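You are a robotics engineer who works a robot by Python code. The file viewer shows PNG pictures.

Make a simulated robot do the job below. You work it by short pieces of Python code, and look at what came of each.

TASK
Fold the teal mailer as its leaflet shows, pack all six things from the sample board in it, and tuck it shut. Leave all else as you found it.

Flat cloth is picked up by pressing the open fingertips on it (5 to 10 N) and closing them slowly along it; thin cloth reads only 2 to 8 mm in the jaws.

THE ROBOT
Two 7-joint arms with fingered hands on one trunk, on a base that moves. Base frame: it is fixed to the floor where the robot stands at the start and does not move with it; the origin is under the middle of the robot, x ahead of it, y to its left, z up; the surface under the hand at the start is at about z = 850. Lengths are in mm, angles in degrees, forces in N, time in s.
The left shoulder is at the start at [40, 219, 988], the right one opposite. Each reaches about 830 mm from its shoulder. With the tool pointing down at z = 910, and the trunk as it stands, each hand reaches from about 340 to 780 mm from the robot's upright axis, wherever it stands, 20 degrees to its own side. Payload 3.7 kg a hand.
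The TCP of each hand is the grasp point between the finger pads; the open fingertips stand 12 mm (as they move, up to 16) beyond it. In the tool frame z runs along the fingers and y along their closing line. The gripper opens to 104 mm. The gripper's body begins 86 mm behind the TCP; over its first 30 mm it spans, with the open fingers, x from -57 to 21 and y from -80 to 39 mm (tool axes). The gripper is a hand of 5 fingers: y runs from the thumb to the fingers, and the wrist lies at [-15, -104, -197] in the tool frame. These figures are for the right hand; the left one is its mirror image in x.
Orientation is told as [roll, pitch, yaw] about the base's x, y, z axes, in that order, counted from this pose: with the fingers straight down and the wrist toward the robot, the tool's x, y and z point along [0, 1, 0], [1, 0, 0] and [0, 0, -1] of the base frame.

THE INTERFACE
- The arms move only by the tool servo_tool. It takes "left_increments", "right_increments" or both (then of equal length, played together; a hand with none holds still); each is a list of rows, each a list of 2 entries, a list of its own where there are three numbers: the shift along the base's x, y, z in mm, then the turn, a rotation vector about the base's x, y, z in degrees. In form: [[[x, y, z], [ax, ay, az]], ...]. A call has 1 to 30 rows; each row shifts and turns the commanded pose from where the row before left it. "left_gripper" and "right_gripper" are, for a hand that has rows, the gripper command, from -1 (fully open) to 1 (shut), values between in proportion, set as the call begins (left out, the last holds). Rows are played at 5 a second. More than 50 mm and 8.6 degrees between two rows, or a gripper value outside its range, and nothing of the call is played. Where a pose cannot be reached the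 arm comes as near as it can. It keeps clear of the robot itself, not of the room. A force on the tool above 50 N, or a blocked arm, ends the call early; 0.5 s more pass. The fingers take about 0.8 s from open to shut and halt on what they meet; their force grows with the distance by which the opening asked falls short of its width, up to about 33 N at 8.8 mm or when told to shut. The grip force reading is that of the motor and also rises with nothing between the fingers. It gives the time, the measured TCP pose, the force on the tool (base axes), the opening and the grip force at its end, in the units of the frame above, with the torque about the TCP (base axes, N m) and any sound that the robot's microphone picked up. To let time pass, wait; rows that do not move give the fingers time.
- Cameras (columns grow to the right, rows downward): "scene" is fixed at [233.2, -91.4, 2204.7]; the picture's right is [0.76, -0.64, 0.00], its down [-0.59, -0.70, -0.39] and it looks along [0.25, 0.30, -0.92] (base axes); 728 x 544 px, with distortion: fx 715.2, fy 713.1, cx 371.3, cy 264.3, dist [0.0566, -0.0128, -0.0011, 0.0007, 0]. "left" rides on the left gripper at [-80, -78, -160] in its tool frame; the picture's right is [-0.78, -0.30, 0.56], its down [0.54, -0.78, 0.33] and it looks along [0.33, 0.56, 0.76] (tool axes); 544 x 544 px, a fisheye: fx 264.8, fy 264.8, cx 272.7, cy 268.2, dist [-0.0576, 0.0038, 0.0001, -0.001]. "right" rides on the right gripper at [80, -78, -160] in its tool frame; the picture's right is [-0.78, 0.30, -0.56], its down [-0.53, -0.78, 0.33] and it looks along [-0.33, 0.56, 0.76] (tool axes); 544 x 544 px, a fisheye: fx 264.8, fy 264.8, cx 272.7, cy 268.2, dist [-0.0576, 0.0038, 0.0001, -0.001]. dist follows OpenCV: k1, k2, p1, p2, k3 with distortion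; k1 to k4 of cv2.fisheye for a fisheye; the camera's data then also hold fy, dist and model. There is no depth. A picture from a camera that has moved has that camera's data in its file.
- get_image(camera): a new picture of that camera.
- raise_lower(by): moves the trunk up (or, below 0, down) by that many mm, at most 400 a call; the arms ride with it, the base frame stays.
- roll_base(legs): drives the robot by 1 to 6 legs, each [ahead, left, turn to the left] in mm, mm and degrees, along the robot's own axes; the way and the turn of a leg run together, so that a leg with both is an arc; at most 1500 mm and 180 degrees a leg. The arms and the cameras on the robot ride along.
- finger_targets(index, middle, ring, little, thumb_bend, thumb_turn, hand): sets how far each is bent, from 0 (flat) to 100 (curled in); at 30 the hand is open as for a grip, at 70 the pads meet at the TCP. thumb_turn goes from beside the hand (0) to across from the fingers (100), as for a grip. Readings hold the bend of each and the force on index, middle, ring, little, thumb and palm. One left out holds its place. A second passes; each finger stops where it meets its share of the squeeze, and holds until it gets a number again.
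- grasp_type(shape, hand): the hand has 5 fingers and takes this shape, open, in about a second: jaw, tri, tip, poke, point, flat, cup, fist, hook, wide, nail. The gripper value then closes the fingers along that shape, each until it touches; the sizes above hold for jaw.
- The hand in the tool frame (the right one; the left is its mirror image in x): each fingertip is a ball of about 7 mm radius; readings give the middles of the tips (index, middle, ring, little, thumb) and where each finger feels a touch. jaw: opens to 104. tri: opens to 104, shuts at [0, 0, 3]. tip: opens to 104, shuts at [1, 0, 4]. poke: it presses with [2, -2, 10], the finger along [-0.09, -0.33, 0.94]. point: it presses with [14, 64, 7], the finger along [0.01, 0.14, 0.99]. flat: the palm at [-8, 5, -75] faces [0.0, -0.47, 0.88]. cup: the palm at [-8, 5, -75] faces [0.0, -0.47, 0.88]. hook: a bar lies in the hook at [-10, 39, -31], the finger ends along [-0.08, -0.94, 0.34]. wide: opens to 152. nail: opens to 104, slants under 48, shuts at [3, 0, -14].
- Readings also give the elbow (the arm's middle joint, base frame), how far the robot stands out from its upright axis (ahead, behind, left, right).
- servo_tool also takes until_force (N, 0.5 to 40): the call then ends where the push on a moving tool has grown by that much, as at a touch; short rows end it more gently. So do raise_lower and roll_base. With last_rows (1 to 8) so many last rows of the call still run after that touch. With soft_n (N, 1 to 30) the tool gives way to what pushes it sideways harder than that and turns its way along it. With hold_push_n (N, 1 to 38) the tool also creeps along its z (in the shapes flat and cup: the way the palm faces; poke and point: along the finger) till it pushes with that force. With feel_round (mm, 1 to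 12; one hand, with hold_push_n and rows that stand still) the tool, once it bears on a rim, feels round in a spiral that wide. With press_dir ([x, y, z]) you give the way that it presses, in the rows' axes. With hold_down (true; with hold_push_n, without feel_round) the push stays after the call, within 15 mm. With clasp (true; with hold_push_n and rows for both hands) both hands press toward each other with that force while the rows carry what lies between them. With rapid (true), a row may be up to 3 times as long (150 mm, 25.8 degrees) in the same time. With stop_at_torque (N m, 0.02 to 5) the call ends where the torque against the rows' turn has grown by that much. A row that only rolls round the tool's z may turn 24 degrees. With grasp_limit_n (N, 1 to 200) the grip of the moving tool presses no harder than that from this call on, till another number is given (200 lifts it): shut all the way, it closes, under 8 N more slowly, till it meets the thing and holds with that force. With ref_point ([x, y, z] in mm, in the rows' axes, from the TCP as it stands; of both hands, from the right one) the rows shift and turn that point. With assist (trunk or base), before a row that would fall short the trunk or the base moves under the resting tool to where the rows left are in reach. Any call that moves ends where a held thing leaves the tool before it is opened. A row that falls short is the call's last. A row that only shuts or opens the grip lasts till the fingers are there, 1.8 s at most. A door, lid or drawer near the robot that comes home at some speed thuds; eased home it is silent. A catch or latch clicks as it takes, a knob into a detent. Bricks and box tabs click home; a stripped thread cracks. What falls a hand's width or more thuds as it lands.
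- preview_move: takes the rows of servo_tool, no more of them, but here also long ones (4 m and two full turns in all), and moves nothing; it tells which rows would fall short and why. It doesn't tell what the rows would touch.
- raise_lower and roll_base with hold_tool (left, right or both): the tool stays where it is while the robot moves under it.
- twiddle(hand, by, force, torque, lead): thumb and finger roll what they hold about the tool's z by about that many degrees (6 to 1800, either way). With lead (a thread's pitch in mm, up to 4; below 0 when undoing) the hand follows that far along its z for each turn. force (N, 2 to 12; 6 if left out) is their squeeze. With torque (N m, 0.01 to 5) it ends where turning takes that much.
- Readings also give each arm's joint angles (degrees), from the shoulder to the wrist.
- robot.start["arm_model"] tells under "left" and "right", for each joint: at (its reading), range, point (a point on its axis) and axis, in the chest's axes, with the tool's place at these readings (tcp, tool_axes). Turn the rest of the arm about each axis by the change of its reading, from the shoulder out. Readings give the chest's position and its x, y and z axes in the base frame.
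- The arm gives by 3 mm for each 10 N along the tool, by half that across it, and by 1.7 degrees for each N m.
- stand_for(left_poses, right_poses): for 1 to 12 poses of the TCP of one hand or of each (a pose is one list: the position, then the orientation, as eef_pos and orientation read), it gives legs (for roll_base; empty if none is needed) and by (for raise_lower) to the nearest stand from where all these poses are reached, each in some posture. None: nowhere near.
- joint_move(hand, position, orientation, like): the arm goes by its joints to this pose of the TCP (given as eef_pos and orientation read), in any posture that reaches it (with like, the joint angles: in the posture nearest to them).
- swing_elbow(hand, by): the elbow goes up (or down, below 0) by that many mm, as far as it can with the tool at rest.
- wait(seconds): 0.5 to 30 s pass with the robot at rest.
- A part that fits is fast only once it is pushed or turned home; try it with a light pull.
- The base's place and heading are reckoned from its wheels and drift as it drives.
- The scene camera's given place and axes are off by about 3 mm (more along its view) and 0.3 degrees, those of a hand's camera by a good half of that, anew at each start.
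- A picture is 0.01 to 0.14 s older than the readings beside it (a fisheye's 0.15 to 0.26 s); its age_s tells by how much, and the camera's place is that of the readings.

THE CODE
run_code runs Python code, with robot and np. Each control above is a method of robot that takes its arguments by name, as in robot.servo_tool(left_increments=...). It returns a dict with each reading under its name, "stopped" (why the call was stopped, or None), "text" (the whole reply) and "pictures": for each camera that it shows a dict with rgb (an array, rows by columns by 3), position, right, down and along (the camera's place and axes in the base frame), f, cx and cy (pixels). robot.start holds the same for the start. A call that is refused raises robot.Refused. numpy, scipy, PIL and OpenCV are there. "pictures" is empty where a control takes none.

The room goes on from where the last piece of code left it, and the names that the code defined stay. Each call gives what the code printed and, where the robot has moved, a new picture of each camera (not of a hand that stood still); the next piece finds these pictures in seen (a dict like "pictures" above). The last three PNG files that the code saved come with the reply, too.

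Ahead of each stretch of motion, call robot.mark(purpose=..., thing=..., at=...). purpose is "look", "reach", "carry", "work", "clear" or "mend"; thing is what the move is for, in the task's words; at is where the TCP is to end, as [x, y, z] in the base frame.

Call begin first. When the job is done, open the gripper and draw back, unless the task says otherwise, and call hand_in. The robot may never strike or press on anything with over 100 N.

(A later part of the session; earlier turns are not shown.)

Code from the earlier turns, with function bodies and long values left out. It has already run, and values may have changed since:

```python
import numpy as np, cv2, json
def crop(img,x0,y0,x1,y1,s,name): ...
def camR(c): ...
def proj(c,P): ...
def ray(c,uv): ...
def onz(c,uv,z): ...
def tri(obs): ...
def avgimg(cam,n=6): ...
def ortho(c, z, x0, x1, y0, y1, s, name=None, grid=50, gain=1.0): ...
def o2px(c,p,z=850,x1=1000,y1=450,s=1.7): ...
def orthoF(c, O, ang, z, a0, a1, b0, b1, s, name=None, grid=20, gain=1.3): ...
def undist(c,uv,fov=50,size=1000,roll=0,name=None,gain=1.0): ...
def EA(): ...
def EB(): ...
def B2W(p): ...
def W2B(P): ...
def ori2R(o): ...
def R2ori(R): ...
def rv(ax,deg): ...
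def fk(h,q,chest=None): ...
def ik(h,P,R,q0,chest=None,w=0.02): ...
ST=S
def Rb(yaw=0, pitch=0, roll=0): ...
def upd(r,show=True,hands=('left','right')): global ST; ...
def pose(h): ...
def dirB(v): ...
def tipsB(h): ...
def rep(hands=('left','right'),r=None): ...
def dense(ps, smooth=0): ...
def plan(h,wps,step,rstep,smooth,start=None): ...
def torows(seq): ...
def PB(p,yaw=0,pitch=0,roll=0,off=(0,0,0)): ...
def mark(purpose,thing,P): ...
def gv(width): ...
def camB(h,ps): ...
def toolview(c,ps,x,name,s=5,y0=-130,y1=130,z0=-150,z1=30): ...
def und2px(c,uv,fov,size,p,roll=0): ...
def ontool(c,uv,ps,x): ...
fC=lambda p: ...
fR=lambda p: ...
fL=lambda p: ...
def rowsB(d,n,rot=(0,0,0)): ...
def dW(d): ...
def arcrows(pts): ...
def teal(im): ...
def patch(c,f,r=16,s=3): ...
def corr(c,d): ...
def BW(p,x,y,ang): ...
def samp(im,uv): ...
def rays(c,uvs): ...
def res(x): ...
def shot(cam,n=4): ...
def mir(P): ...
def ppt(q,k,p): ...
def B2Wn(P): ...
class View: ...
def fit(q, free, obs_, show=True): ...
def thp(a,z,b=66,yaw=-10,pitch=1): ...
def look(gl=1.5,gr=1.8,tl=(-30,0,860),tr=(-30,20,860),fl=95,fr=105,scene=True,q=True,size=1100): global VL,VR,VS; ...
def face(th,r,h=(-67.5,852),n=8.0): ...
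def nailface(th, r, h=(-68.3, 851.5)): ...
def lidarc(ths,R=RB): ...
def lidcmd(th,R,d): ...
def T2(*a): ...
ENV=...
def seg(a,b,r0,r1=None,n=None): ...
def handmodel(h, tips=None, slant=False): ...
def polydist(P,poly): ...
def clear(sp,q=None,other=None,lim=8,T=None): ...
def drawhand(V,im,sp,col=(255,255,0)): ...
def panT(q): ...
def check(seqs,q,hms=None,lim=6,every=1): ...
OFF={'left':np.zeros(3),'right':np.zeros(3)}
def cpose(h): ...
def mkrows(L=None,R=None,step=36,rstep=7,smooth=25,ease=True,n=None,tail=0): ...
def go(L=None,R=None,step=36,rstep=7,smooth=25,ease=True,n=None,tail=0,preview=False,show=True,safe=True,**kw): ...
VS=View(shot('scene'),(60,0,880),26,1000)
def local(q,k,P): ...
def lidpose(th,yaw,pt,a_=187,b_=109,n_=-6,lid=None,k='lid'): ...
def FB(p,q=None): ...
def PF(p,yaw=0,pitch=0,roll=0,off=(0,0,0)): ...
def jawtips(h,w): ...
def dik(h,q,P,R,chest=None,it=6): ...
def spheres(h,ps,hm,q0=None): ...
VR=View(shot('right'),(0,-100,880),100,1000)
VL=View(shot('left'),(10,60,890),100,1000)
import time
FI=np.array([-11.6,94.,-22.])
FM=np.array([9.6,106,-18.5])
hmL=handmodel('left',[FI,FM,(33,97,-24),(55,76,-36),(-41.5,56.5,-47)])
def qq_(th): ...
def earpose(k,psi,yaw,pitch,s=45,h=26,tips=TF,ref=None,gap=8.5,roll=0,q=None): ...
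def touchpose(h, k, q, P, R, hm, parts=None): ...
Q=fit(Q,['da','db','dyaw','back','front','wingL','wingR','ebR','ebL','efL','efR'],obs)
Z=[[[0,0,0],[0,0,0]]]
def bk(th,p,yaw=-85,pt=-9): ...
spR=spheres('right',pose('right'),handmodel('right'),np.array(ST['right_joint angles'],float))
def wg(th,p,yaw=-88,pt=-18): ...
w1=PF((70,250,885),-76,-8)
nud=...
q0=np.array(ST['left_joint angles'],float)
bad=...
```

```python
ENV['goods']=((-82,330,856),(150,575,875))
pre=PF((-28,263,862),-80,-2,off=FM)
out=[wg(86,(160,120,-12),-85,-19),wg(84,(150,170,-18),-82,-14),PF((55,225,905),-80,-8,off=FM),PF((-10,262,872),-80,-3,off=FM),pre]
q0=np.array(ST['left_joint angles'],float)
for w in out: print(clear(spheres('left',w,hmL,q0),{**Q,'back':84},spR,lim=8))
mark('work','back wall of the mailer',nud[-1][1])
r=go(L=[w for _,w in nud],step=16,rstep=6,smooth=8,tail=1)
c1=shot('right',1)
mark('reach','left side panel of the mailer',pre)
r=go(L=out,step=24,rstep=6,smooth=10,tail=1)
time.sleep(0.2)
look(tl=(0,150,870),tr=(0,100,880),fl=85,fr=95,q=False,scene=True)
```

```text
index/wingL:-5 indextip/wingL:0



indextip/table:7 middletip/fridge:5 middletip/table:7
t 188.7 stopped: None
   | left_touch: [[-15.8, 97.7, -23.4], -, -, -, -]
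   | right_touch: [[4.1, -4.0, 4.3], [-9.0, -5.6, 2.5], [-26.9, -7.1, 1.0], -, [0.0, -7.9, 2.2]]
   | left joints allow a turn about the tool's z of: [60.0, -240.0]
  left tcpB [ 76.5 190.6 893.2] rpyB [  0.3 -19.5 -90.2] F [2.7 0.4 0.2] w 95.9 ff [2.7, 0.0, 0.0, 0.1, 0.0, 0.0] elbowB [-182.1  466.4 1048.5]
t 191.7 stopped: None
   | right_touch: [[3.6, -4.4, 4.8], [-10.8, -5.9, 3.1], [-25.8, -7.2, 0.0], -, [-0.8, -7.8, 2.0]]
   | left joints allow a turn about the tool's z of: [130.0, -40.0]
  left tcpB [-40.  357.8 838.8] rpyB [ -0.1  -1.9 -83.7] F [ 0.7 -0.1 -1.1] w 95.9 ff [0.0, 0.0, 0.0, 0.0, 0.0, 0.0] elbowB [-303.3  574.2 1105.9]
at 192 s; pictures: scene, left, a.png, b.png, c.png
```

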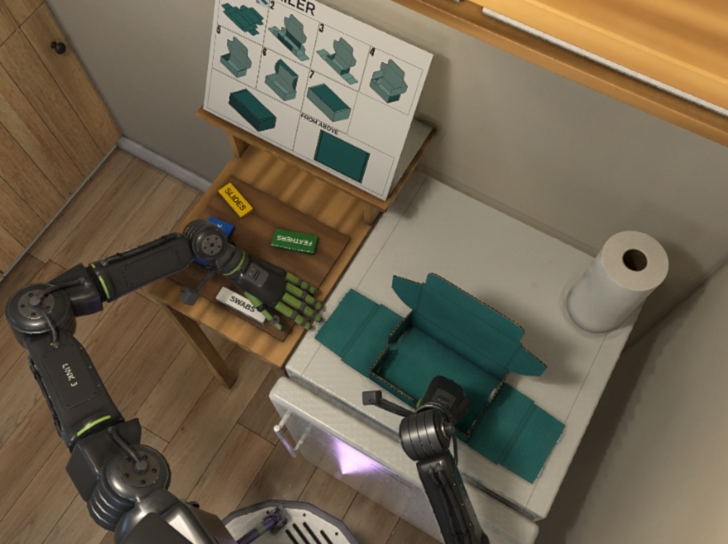

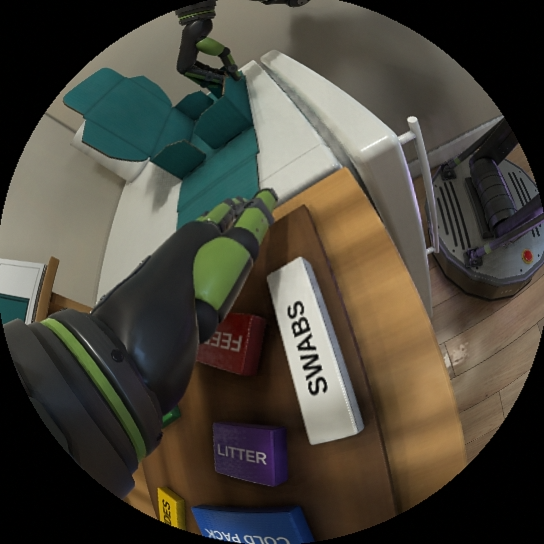

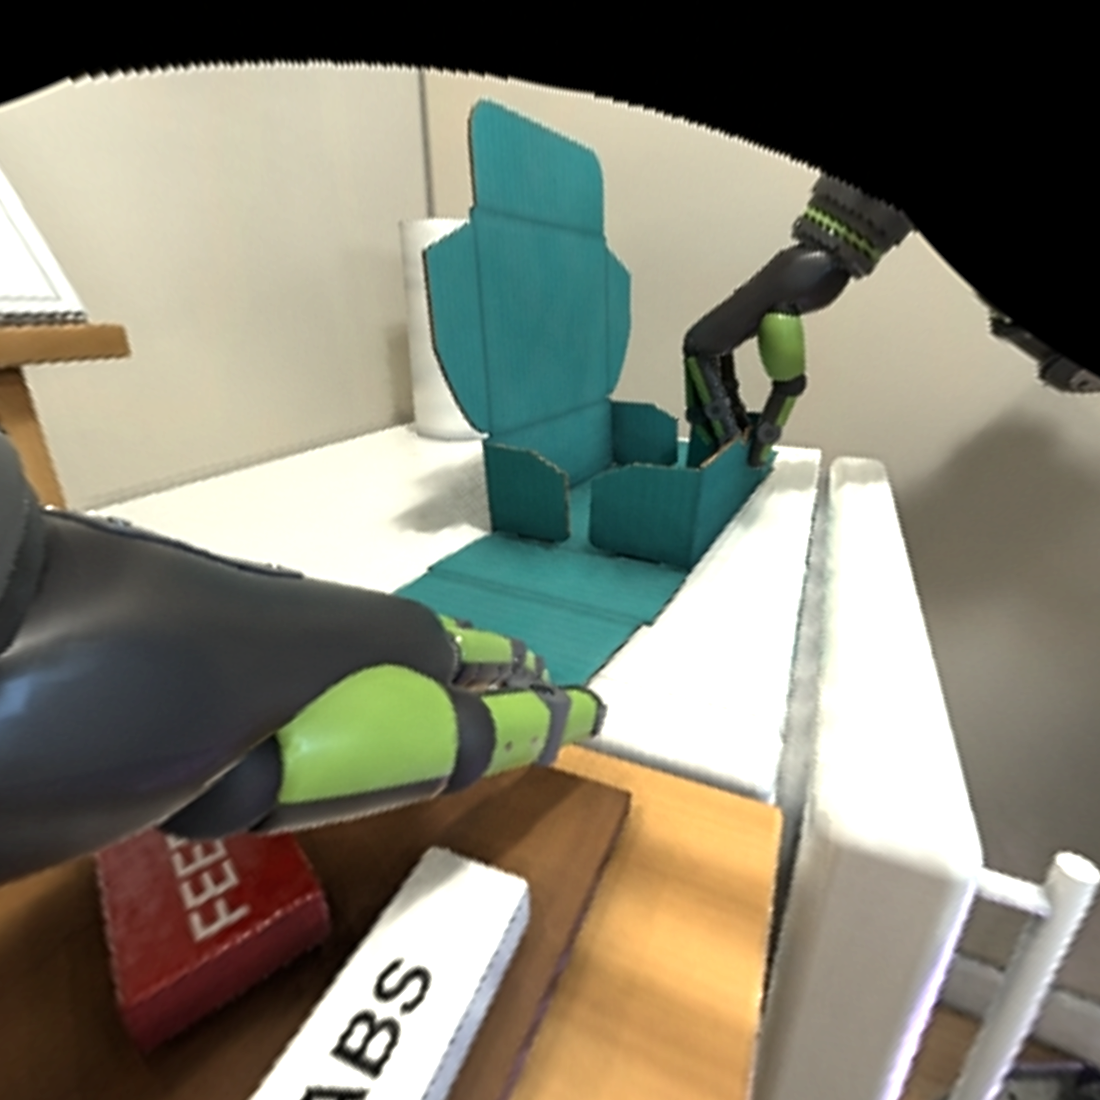

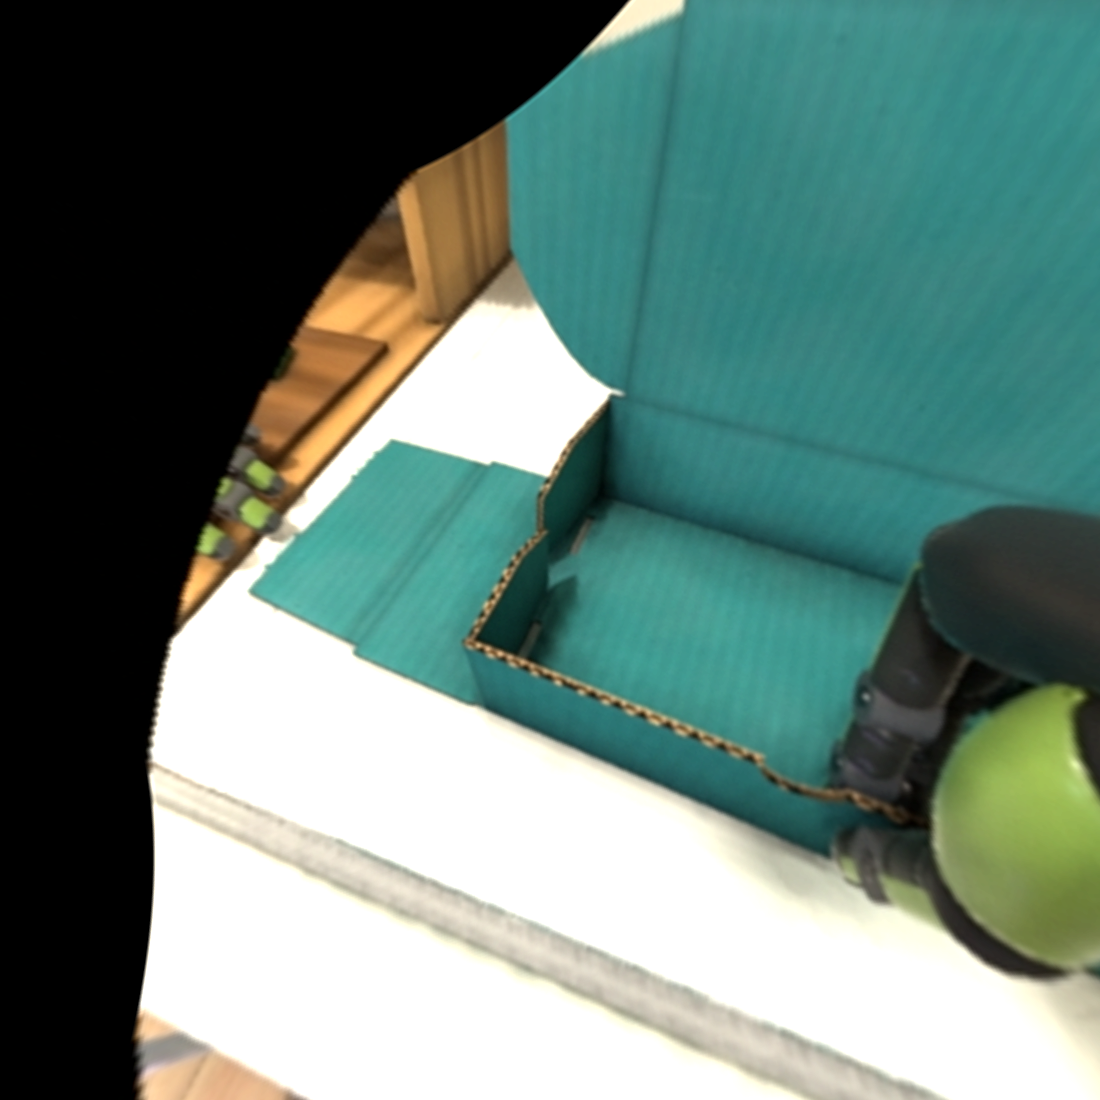

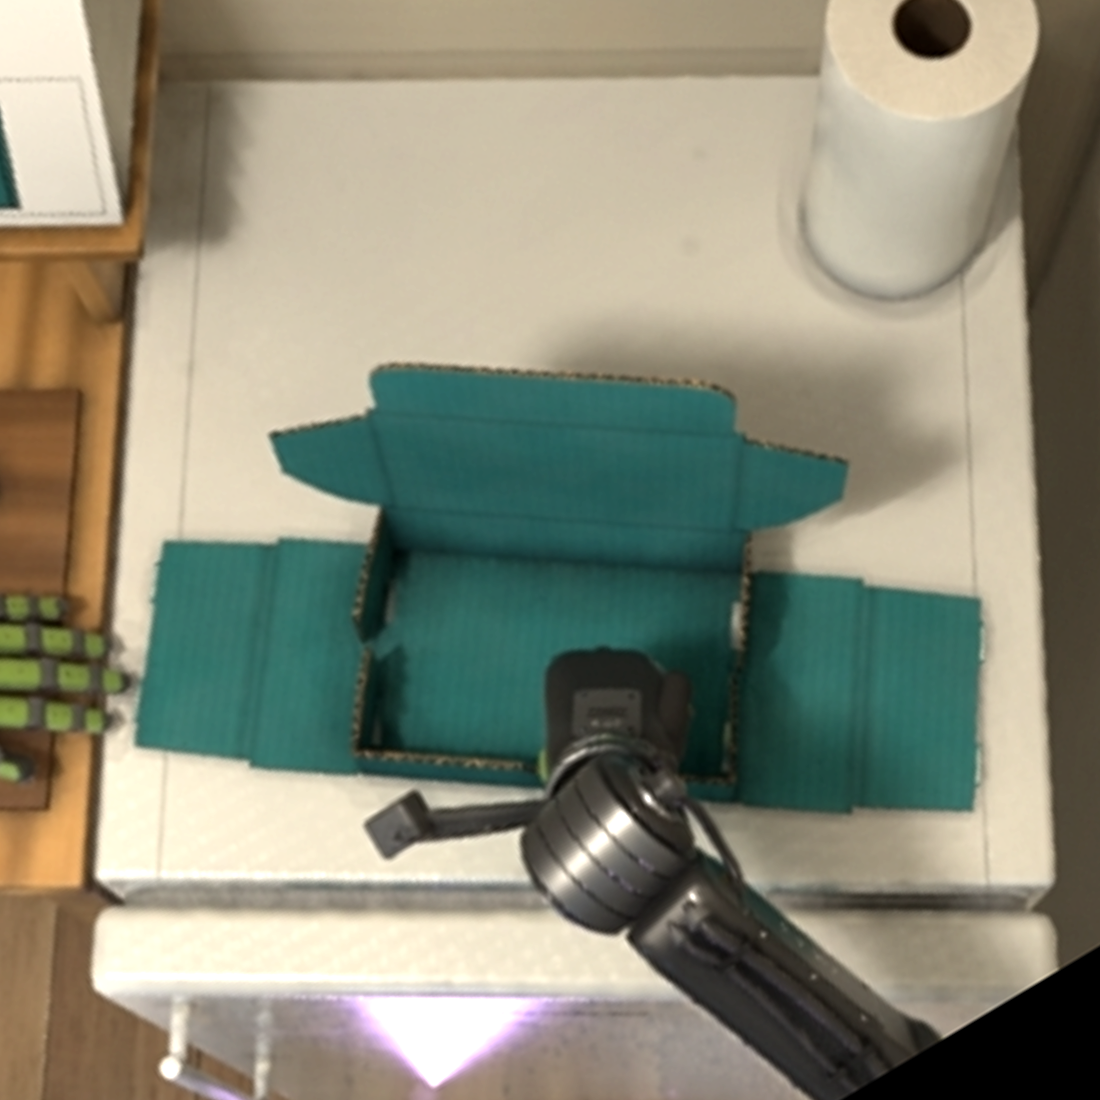

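```python
GOODS_VIEWS=[shot('left',6)]
Q['back']=85
print(ST['right_joint angles'])
holdR=pose('right'); OFF['right']=np.array([0,0,-0.46*8.5])
up=(holdR[0]+np.array(dW((11,0,35))),rv(dW((0,1,0)),7)@holdR[1])
mark('work','mailer, tipped up to get under its left side panel',up)
r=go(R=[up],step=10,rstep=3,tail=2)
time.sleep(0.2)
look(tl=(0,170,870),tr=(0,130,880),fl=70,fr=80,q=False,scene=True)
```

```text
[61.7, 8.2, -59.0, 96.3, 37.4, -95.7, 46.0]
t 194.3 stopped: None
   | left_mean force: [-0.07, 0.05, 0.08]
   | right_mean force: [0.09, -0.06, -0.01]
   | right_touch: [[4.5, -4.6, 4.4], [-10.3, -5.1, 2.5], [-27.1, -6.4, 0.0], -, [-0.9, -8.2, 2.0]]
   | right joints allow a turn about the tool's z of: [90.0, -100.0]
  right tcpB [-62.4 -23.1 930. ] rpyB [ 0.1 13.1  0.9] F [ 0.2 -0.3  0. ] w 0.1 ff [11.5, 2.4, 0.8, 0.1, 14.7, 0.0] elbowB [-303.6 -248.  1049.4]
at 194 s; pictures: scene, right, a.png, b.png, c.png
```

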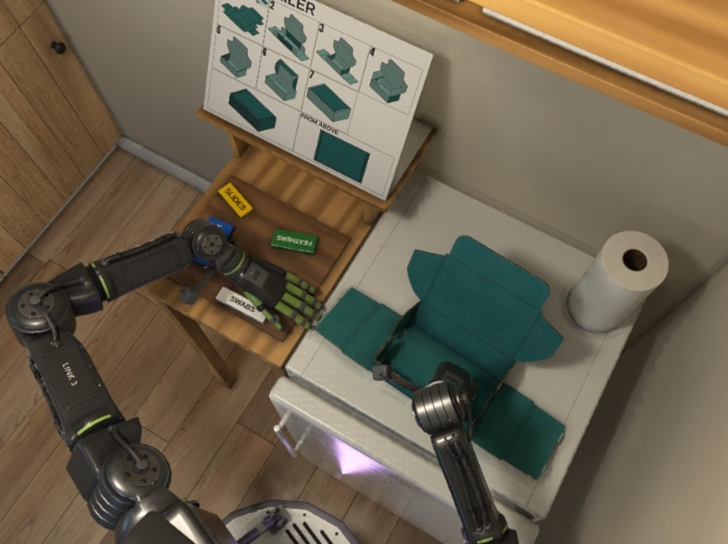

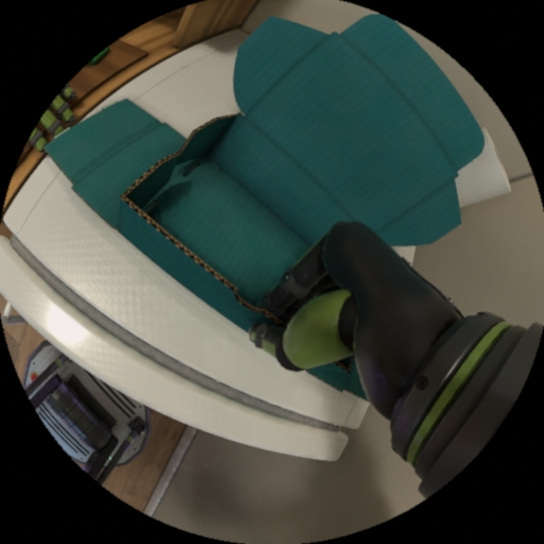

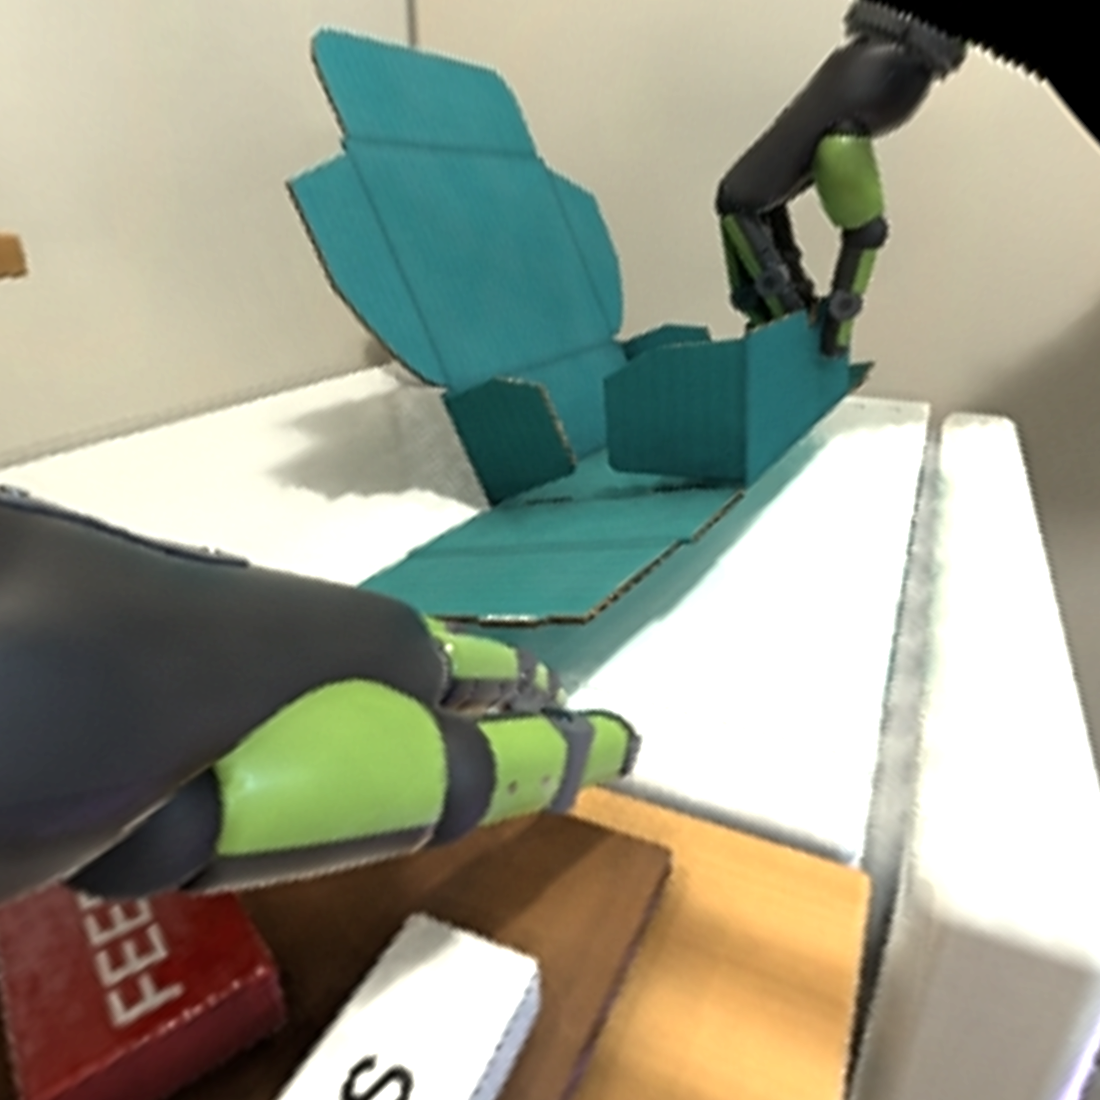

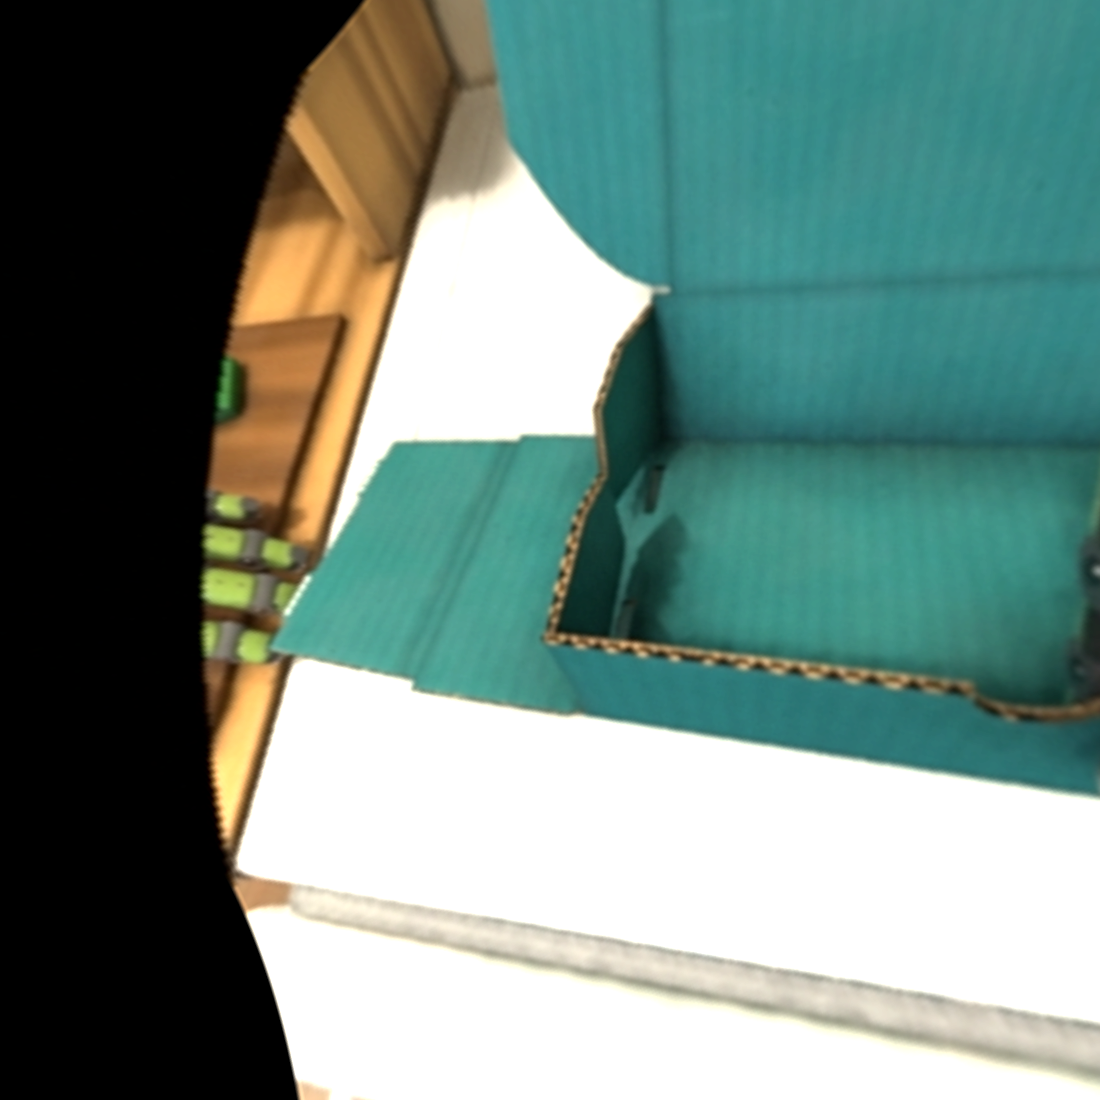

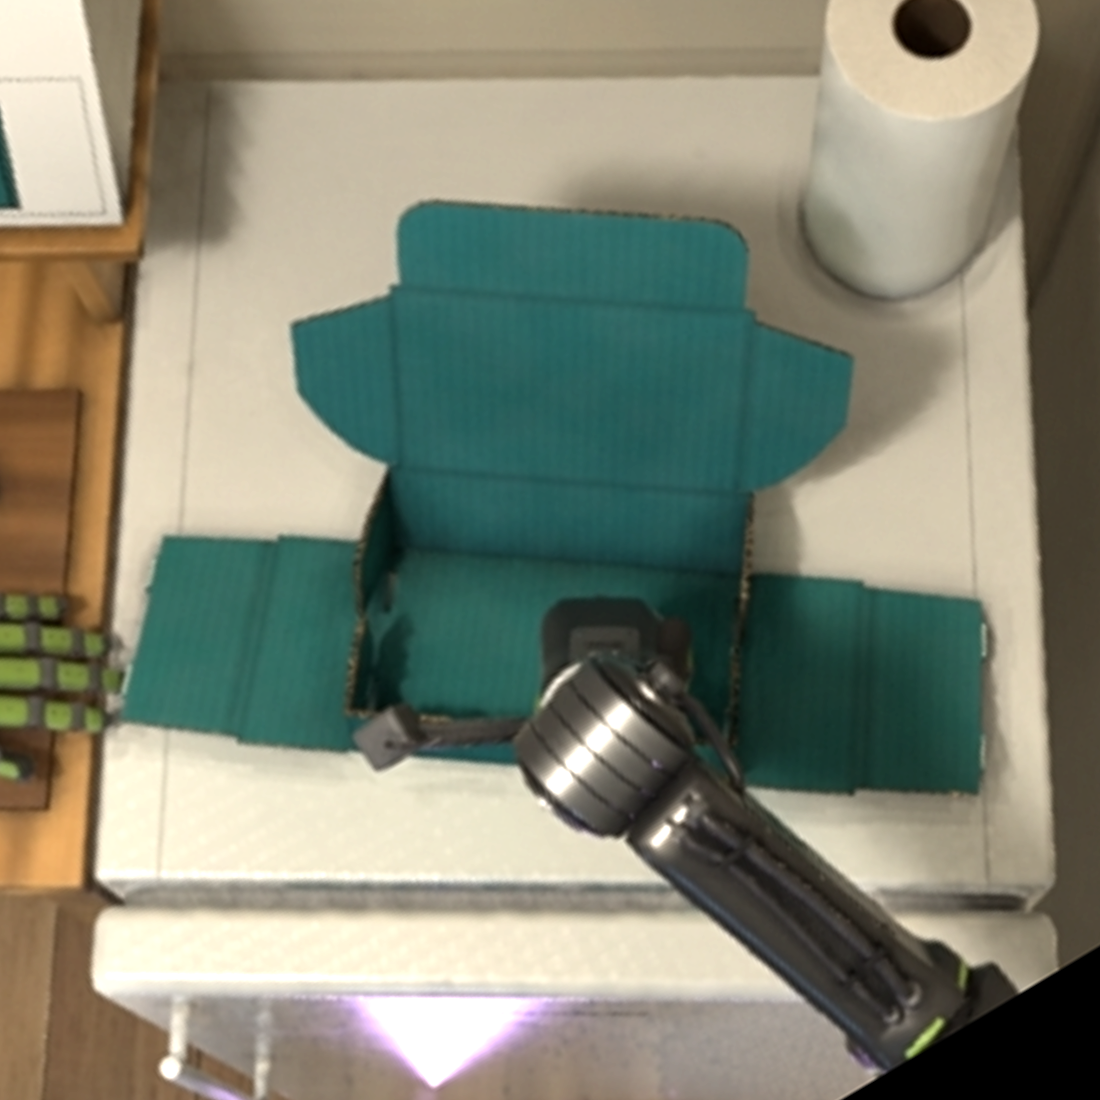

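```python
obs=[(VS,(122,720),'inL',(-63.5,241.5,1.5)),(VS,(162,536),'inL',(63.5,241.5,1.5)),(VS,(238,741),'sideL',(-69,172,1.5)),(VS,(863,582),'sideR',(69,-172,1.5)),(VS,(981,601),'inR',(63.5,-241.5,1.5)),(VS,(979,793),'inR',(-63.5,-241.5,1.5)),
(VS,(853,356),'wingR',(243.5,-152.5)),(VS,(291,325),'wingL',(243.5,152.5)),(VS,(349,712),'front',(-133.3,104)),
(VL,(586,620),'inL',(-63.5,241.5,0)),(VL,(690,541),'sideL',(-69,172,0)),(VL,(748,336),'front',(-133.3,104)),(VL,(605,377),'efL',(-115,169)),(VL,(543,387),'ebL',(116,169)),(VL,(446,393),'back',(133.5,104)),(VL,(288,183),'wingL',(243.5,152.5)),
(VR,(548,638),'front',(-133.3,104)),(VR,(272,650),'inL',(-63.5,241.5,1.5)),(VR,(412,688),'sideL',(-69,172,1.5)),(VR,(394,442),'inL',(63.5,241.5,1.5)),(VR,(652,294),'back',(133.5,104))]
Qt=fit({**Q,'pitch':14,'dz':17},['da','db','dyaw','dz','pitch','roll','back','front','wingL','ebL','efL'],obs)
hmL=handmodel('left',ST['left_fingertips']); print(ST['left_fingertips'])
P,R=pose('left')
for d in [(0,-25,-1),(0,-32,-1),(0,-38,-1),(-6,-38,-1),(-8,-42,-1)]:
    w=(P+np.array(dW(d)),R); print(d,[local(Qt,'inL',W2B(w[0]+R@np.array(t))).round().tolist() for t in ST['left_fingertips'][:3]],clear(spheres('left',w,hmL),Qt,None,lim=6))
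```

```text
{'da': np.float64(-5.2), 'db': np.float64(-4.7), 'dyaw': np.float64(-4.5), 'dz': np.float64(17.1), 'pitch': np.float64(14.7), 'roll': np.float64(-0.2), 'back': np.float64(78.2), 'front': np.float64(80.8), 'wingL': np.float64(4.8), 'ebL': np.float64(81.1), 'efL': np.float64(89.4)} res [ 0.2  1.8  1.   1.4  1.1  1.4 -1.1 -0.4 -0.5 -0.9 -0.7 -0.1 -0.3  0.3 -0.2  0.2 -0.7  1.2  0.5 -0.9 -0.3 -0.1 -0.4  0.2  1.   0.4 -0.3 -0.1  0.   0.6 -1.
  0.2 -0.7 -0.7 -0.3 -0.8  1.4 -0.8  1.  -0.3  0.2  0.7]
[[-11.9, 96.2, -24.2], [11.3, 105.8, -18.6], [31.4, 98.3, -23.8], [55.3, 75.9, -36.9], [-41.1, 56.7, -47.2]]
(0, -25, -1) [[-52.0, 238.0, -16.0], [-27.0, 233.0, -15.0], [-10.0, 244.0, -6.0]] index/inL:-6 indextip/inL:3 middle/inL:-2 middletip/fridge:3 middletip/inL:4 ring/inL:1 ringtip/inL:-2
(0, -32, -1) [[-52.0, 231.0, -16.0], [-26.0, 226.0, -15.0], [-10.0, 237.0, -6.0]] index/inL:-10 indextip/inL:3 middle/inL:-6 middletip/fridge:3 middletip/inL:4 ring/inL:-6 ringtip/inL:-5
(0, -38, -1) [[-51.0, 225.0, -16.0], [-26.0, 220.0, -15.0], [-9.0, 231.0, -6.0]] index/inL:-10 indextip/inL:3 middle/inL:-9 middletip/fridge:3 middletip/inL:4 ring/inL:-8 ringtip/inL:-5
(-6, -38, -1) [[-57.0, 225.0, -18.0], [-32.0, 220.0, -17.0], [-15.0, 231.0, -7.0]] index/inL:-9 indextip/inL:5 middle/inL:-8 middletip/fridge:3 middletip/inL:6 ring/inL:-8 ringtip/inL:-4
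(-8, -42, -1) [[-59.0, 221.0, -18.0], [-33.0, 215.0, -17.0], [-17.0, 227.0, -8.0]] index/inL:-9 indextip/inL:5 middle/inL:-10 middletip/fridge:3 ring/inL:-9 ringtip/inL:-3
at 194 s; pictures: none, as the robot has not moved
```

```python
FM=np.array([11.3,105.8,-18.6]); FI=np.array([-11.9,96.2,-24.2])
for (a_,b_,yw,pt,rl) in [(-38,228,-76,-9,0),(-40,226,-72,-11,0),(-42,226,-68,-11,0),(-42,226,-68,-11,5),(-42,226,-68,-11,-5),(-44,224,-60,-12,0),(-44,224,-50,-12,0)]:
    w=PB(FB((a_,b_,858.5),Qt),yw+Qt['dyaw'],pt,rl,off=FM)
    print((a_,b_,yw,pt,rl),[local(Qt,'inL',W2B(w[0]+w[1]@np.array(t))).round().tolist() for t in ST['left_fingertips'][:3]],clear(spheres('left',w,hmL,np.array(ST['left_joint angles'],float)),Qt,None,lim=8))
```

```text
(-38, 228, -76, -9, 0) [[-59.0, 232.0, -21.0], [-34.0, 228.0, -19.0], [-18.0, 241.0, -10.0]] index/inL:-4 indextip/fridge:6 middle/fridge:5 middle/inL:1 middletip/fridge:2 ring/inL:0 ringtip/fridge:5 ringtip/inL:1 thumb/goods:5
(-40, 226, -72, -11, 0) [[-62.0, 229.0, -22.0], [-36.0, 226.0, -19.0], [-21.0, 240.0, -11.0]] index/inL:-2 indextip/fridge:5 middle/fridge:4 middle/inL:2 middletip/fridge:2 ring/inL:0 ringtip/fridge:5 ringtip/inL:1 thumb/goods:1
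(-42, 226, -68, -11, 0) [[-64.0, 227.0, -23.0], [-38.0, 226.0, -20.0], [-24.0, 241.0, -12.0]] index/inL:1 indextip/fridge:5 middle/fridge:4 middle/inL:2 middletip/fridge:2 ring/inL:2 ringtip/fridge:5 ringtip/inL:2 thumb/goods:3
(-42, 226, -68, -11, 5) [[-63.0, 227.0, -25.0], [-38.0, 226.0, -20.0], [-25.0, 241.0, -11.0]] index/inL:3 indextip/fridge:3 middle/fridge:4 middle/inL:3 middletip/fridge:2 ring/inL:0 ringtip/fridge:7 ringtip/inL:1 thumb/goods:3
(-42, 226, -68, -11, -5) [[-64.0, 228.0, -21.0], [-38.0, 226.0, -20.0], [-23.0, 241.0, -14.0]] index/inL:-2 indextip/fridge:7 middle/fridge:4 middle/inL:2 middletip/fridge:2 ring/fridge:6 ring/inL:3 ringtip/fridge:3 ringtip/inL:4 thumb/goods:3
(-44, 224, -60, -12, 0) [[-65.0, 222.0, -23.0], [-40.0, 224.0, -20.0], [-28.0, 241.0, -13.0]] index/inL:4 indextip/fridge:5 middle/fridge:4 middle/inL:4 middletip/fridge:2 ring/fridge:8 ring/inL:3 ringtip/fridge:5 ringtip/inL:4
(-44, 224, -50, -12, 0) [[-65.0, 217.0, -23.0], [-40.0, 224.0, -20.0], [-31.0, 243.0, -14.0]] index/inL:4 indextip/fridge:5 middle/fridge:4 middle/inL:4 middletip/fridge:2 ring/fridge:8 ring/inL:4 ringtip/fridge:5 ringtip/inL:5
at 194 s; pictures: none, as the robot has not moved
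```

```python
u1=PB(FB((-48,250,860),Qt),-66+Qt['dyaw'],-8,off=FM); u2=PB(FB((-43,223,858.8),Qt),-58+Qt['dyaw'],-11,off=FM)
rows,s=mkrows(L=[u1,u2],step=14,rstep=6,smooth=8)
check(s,Qt,{'left':hmL},lim=4)
mark('reach','left side panel of the mailer',u2)
r=go(L=[u1,u2],step=14,rstep=6,smooth=8,tail=1)
print([local(Qt,'inL',t).round(1) for t in tipsB('left')[:3]])
look(tl=(-30,200,870),tr=(0,150,880),fl=60,fr=70,q=False,scene=False)
```

```text
1 left middletip/fridge:4
2 left middletip/fridge:4
3 left middletip/fridge:3
4 left middletip/fridge:3
5 left middletip/fridge:2
6 left index/inL:3 middle/inL:4 middletip/fridge:2 ring/inL:4 ringtip/inL:3
7 left index/inL:3 middle/inL:2 middletip/fridge:2 ring/inL:2 ringtip/inL:3
t 196.4 stopped: None
   | right_touch: [[4.1, -4.6, 4.3], [-10.5, -4.5, 2.8], [-27.1, -7.1, 1.0], -, [-0.9, -7.5, 2.4]]
   | left joints allow a turn about the tool's z of: [170.0, 0.0]
  left tcpB [-85.4 306.5 820.8] rpyB [ -0.2 -10.9 -63. ] F [ 0.4 -0.4 -0.2] w 95.9 ff [0.0, 0.0, 0.1, 0.0, 0.0, 0.1] elbowB [-342.2  590.2 1140.1]
[array([-64. , 221.2, -22.2]), array([-38.6, 224.3, -19.4]), array([-27.2, 241.9, -12.6])]
at 196 s; pictures: scene, left, a.png, b.png
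```

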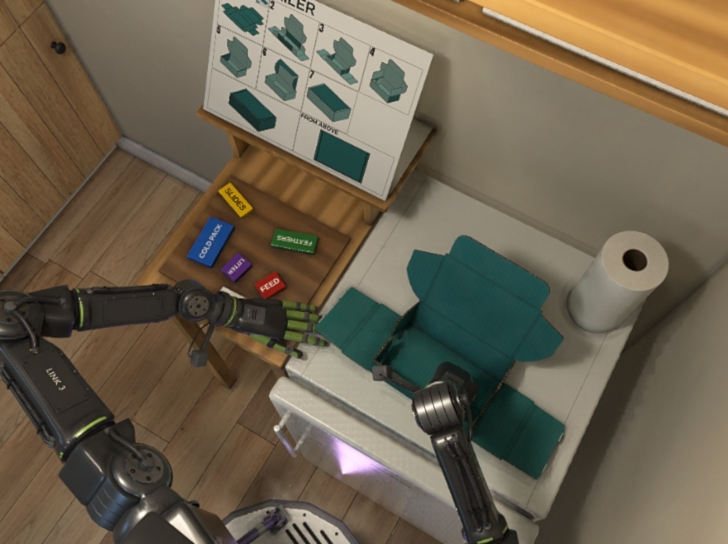

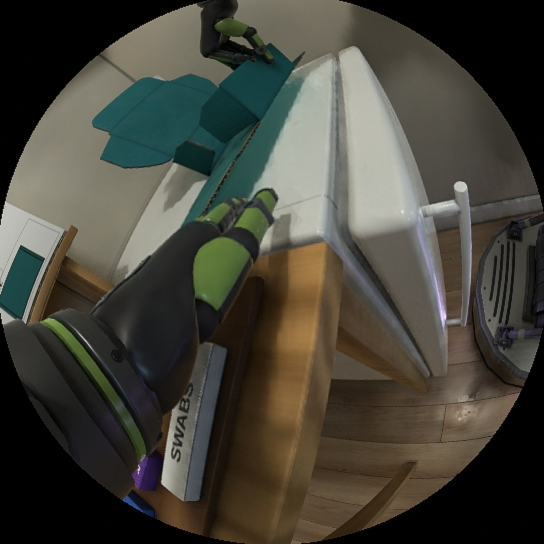

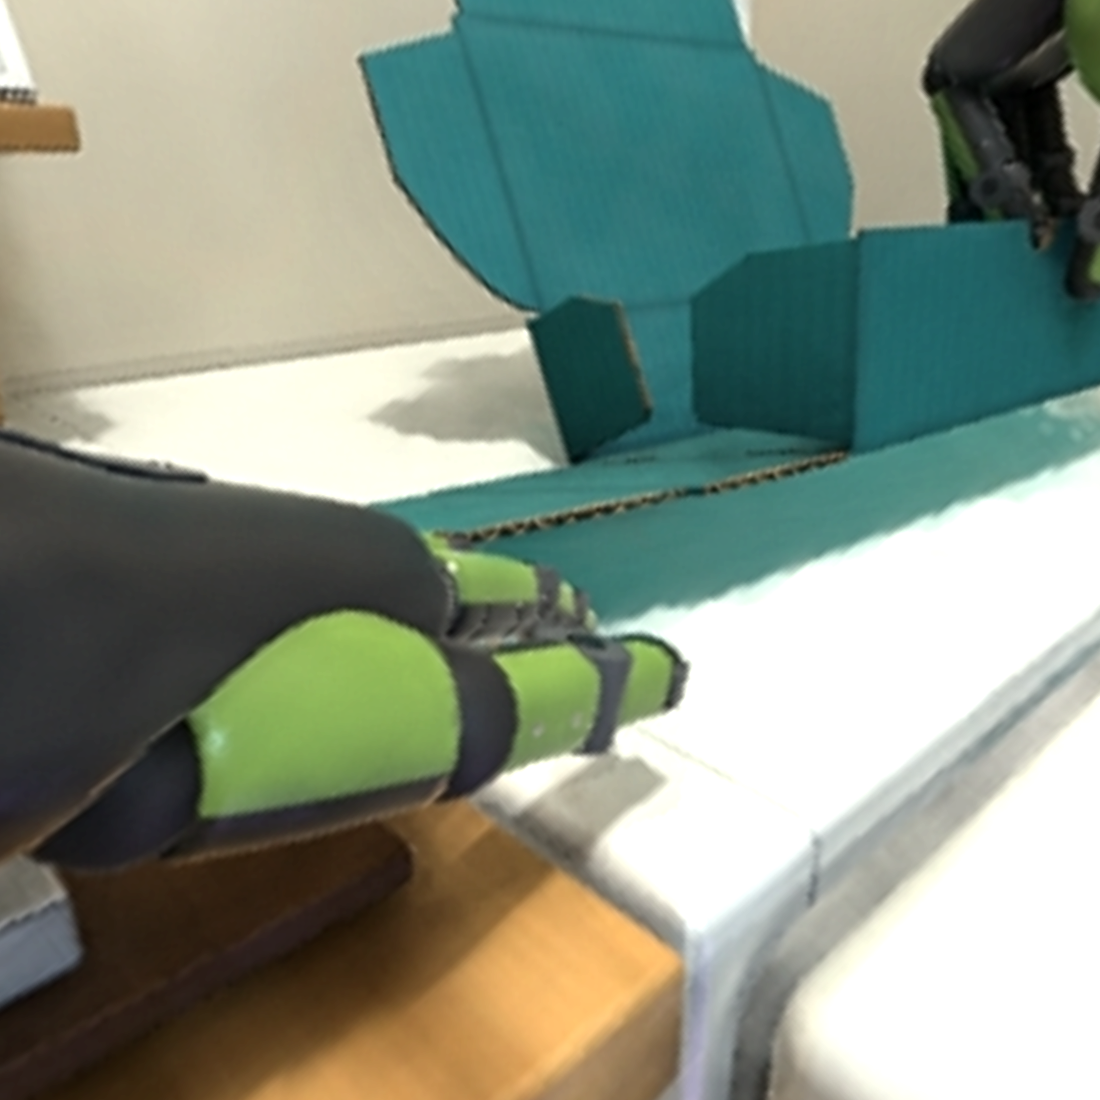

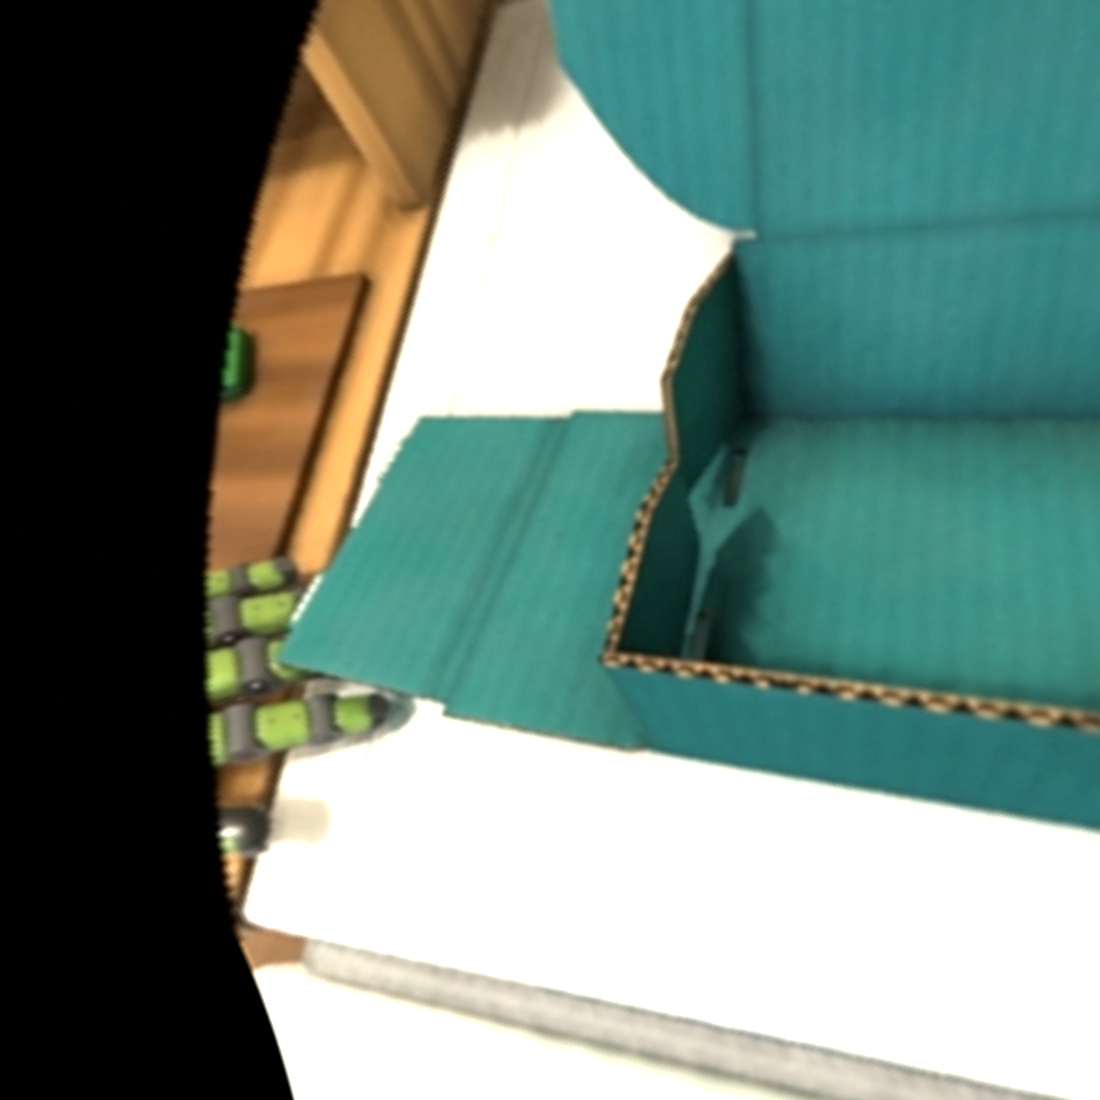

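```python
dn=(holdR[0]+np.array(dW((1,0,1))),holdR[1])
P,R=pose('left'); wl=(P+np.array(dW((0,-4,1.5))),R)
mark('work','mailer, set down and held by its front wall',dn)
r=go(R=[dn],L=[wl],step=10,rstep=3,show=False)
r=upd(robot.servo_tool(right_increments=rowsB((0,0,-2),1)+Z*3,hold_push_n=9,hold_down=True))
time.sleep(0.2)
look(tl=(-10,150,880),tr=(0,130,880),fl=70,fr=80,q=False,scene=True)
```

```text
t 199.1 stopped: None
   | left_mean force: [-0.03, 0.68, -0.46]
   | left_touch: [-, [8.2, 83.8, -43.8], -, -, -]
   | right_mean force: [0.02, -0.34, 9.11]
   | right_touch: [[4.2, -4.6, 4.7], [-10.8, -4.7, 3.0], [-26.9, -7.6, 0.9], -, [-0.9, -8.0, 2.2]]
   | right joints allow a turn about the tool's z of: [110.0, -120.0]
  left tcpB [-87.9 301.7 822.6] rpyB [ -0.2 -10.9 -63. ] F [ 0.7 -0.6 -0.5] w 95.9 ff [0.0, 0.5, 0.0, 0.0, 0.0, 0.0] elbowB [-337.8  591.4 1141.1]
  right tcpB [-71.3 -22.3 896. ] rpyB [-0.   5.7  0.9] F [-0.7  0.9  9.7] w 0.1 ff [12.1, 3.6, 0.9, 0.0, 16.2, 0.1] elbowB [-323.6 -266.6 1014.5]
at 199 s; pictures: scene, right, left, a.png, b.png, c.png
```

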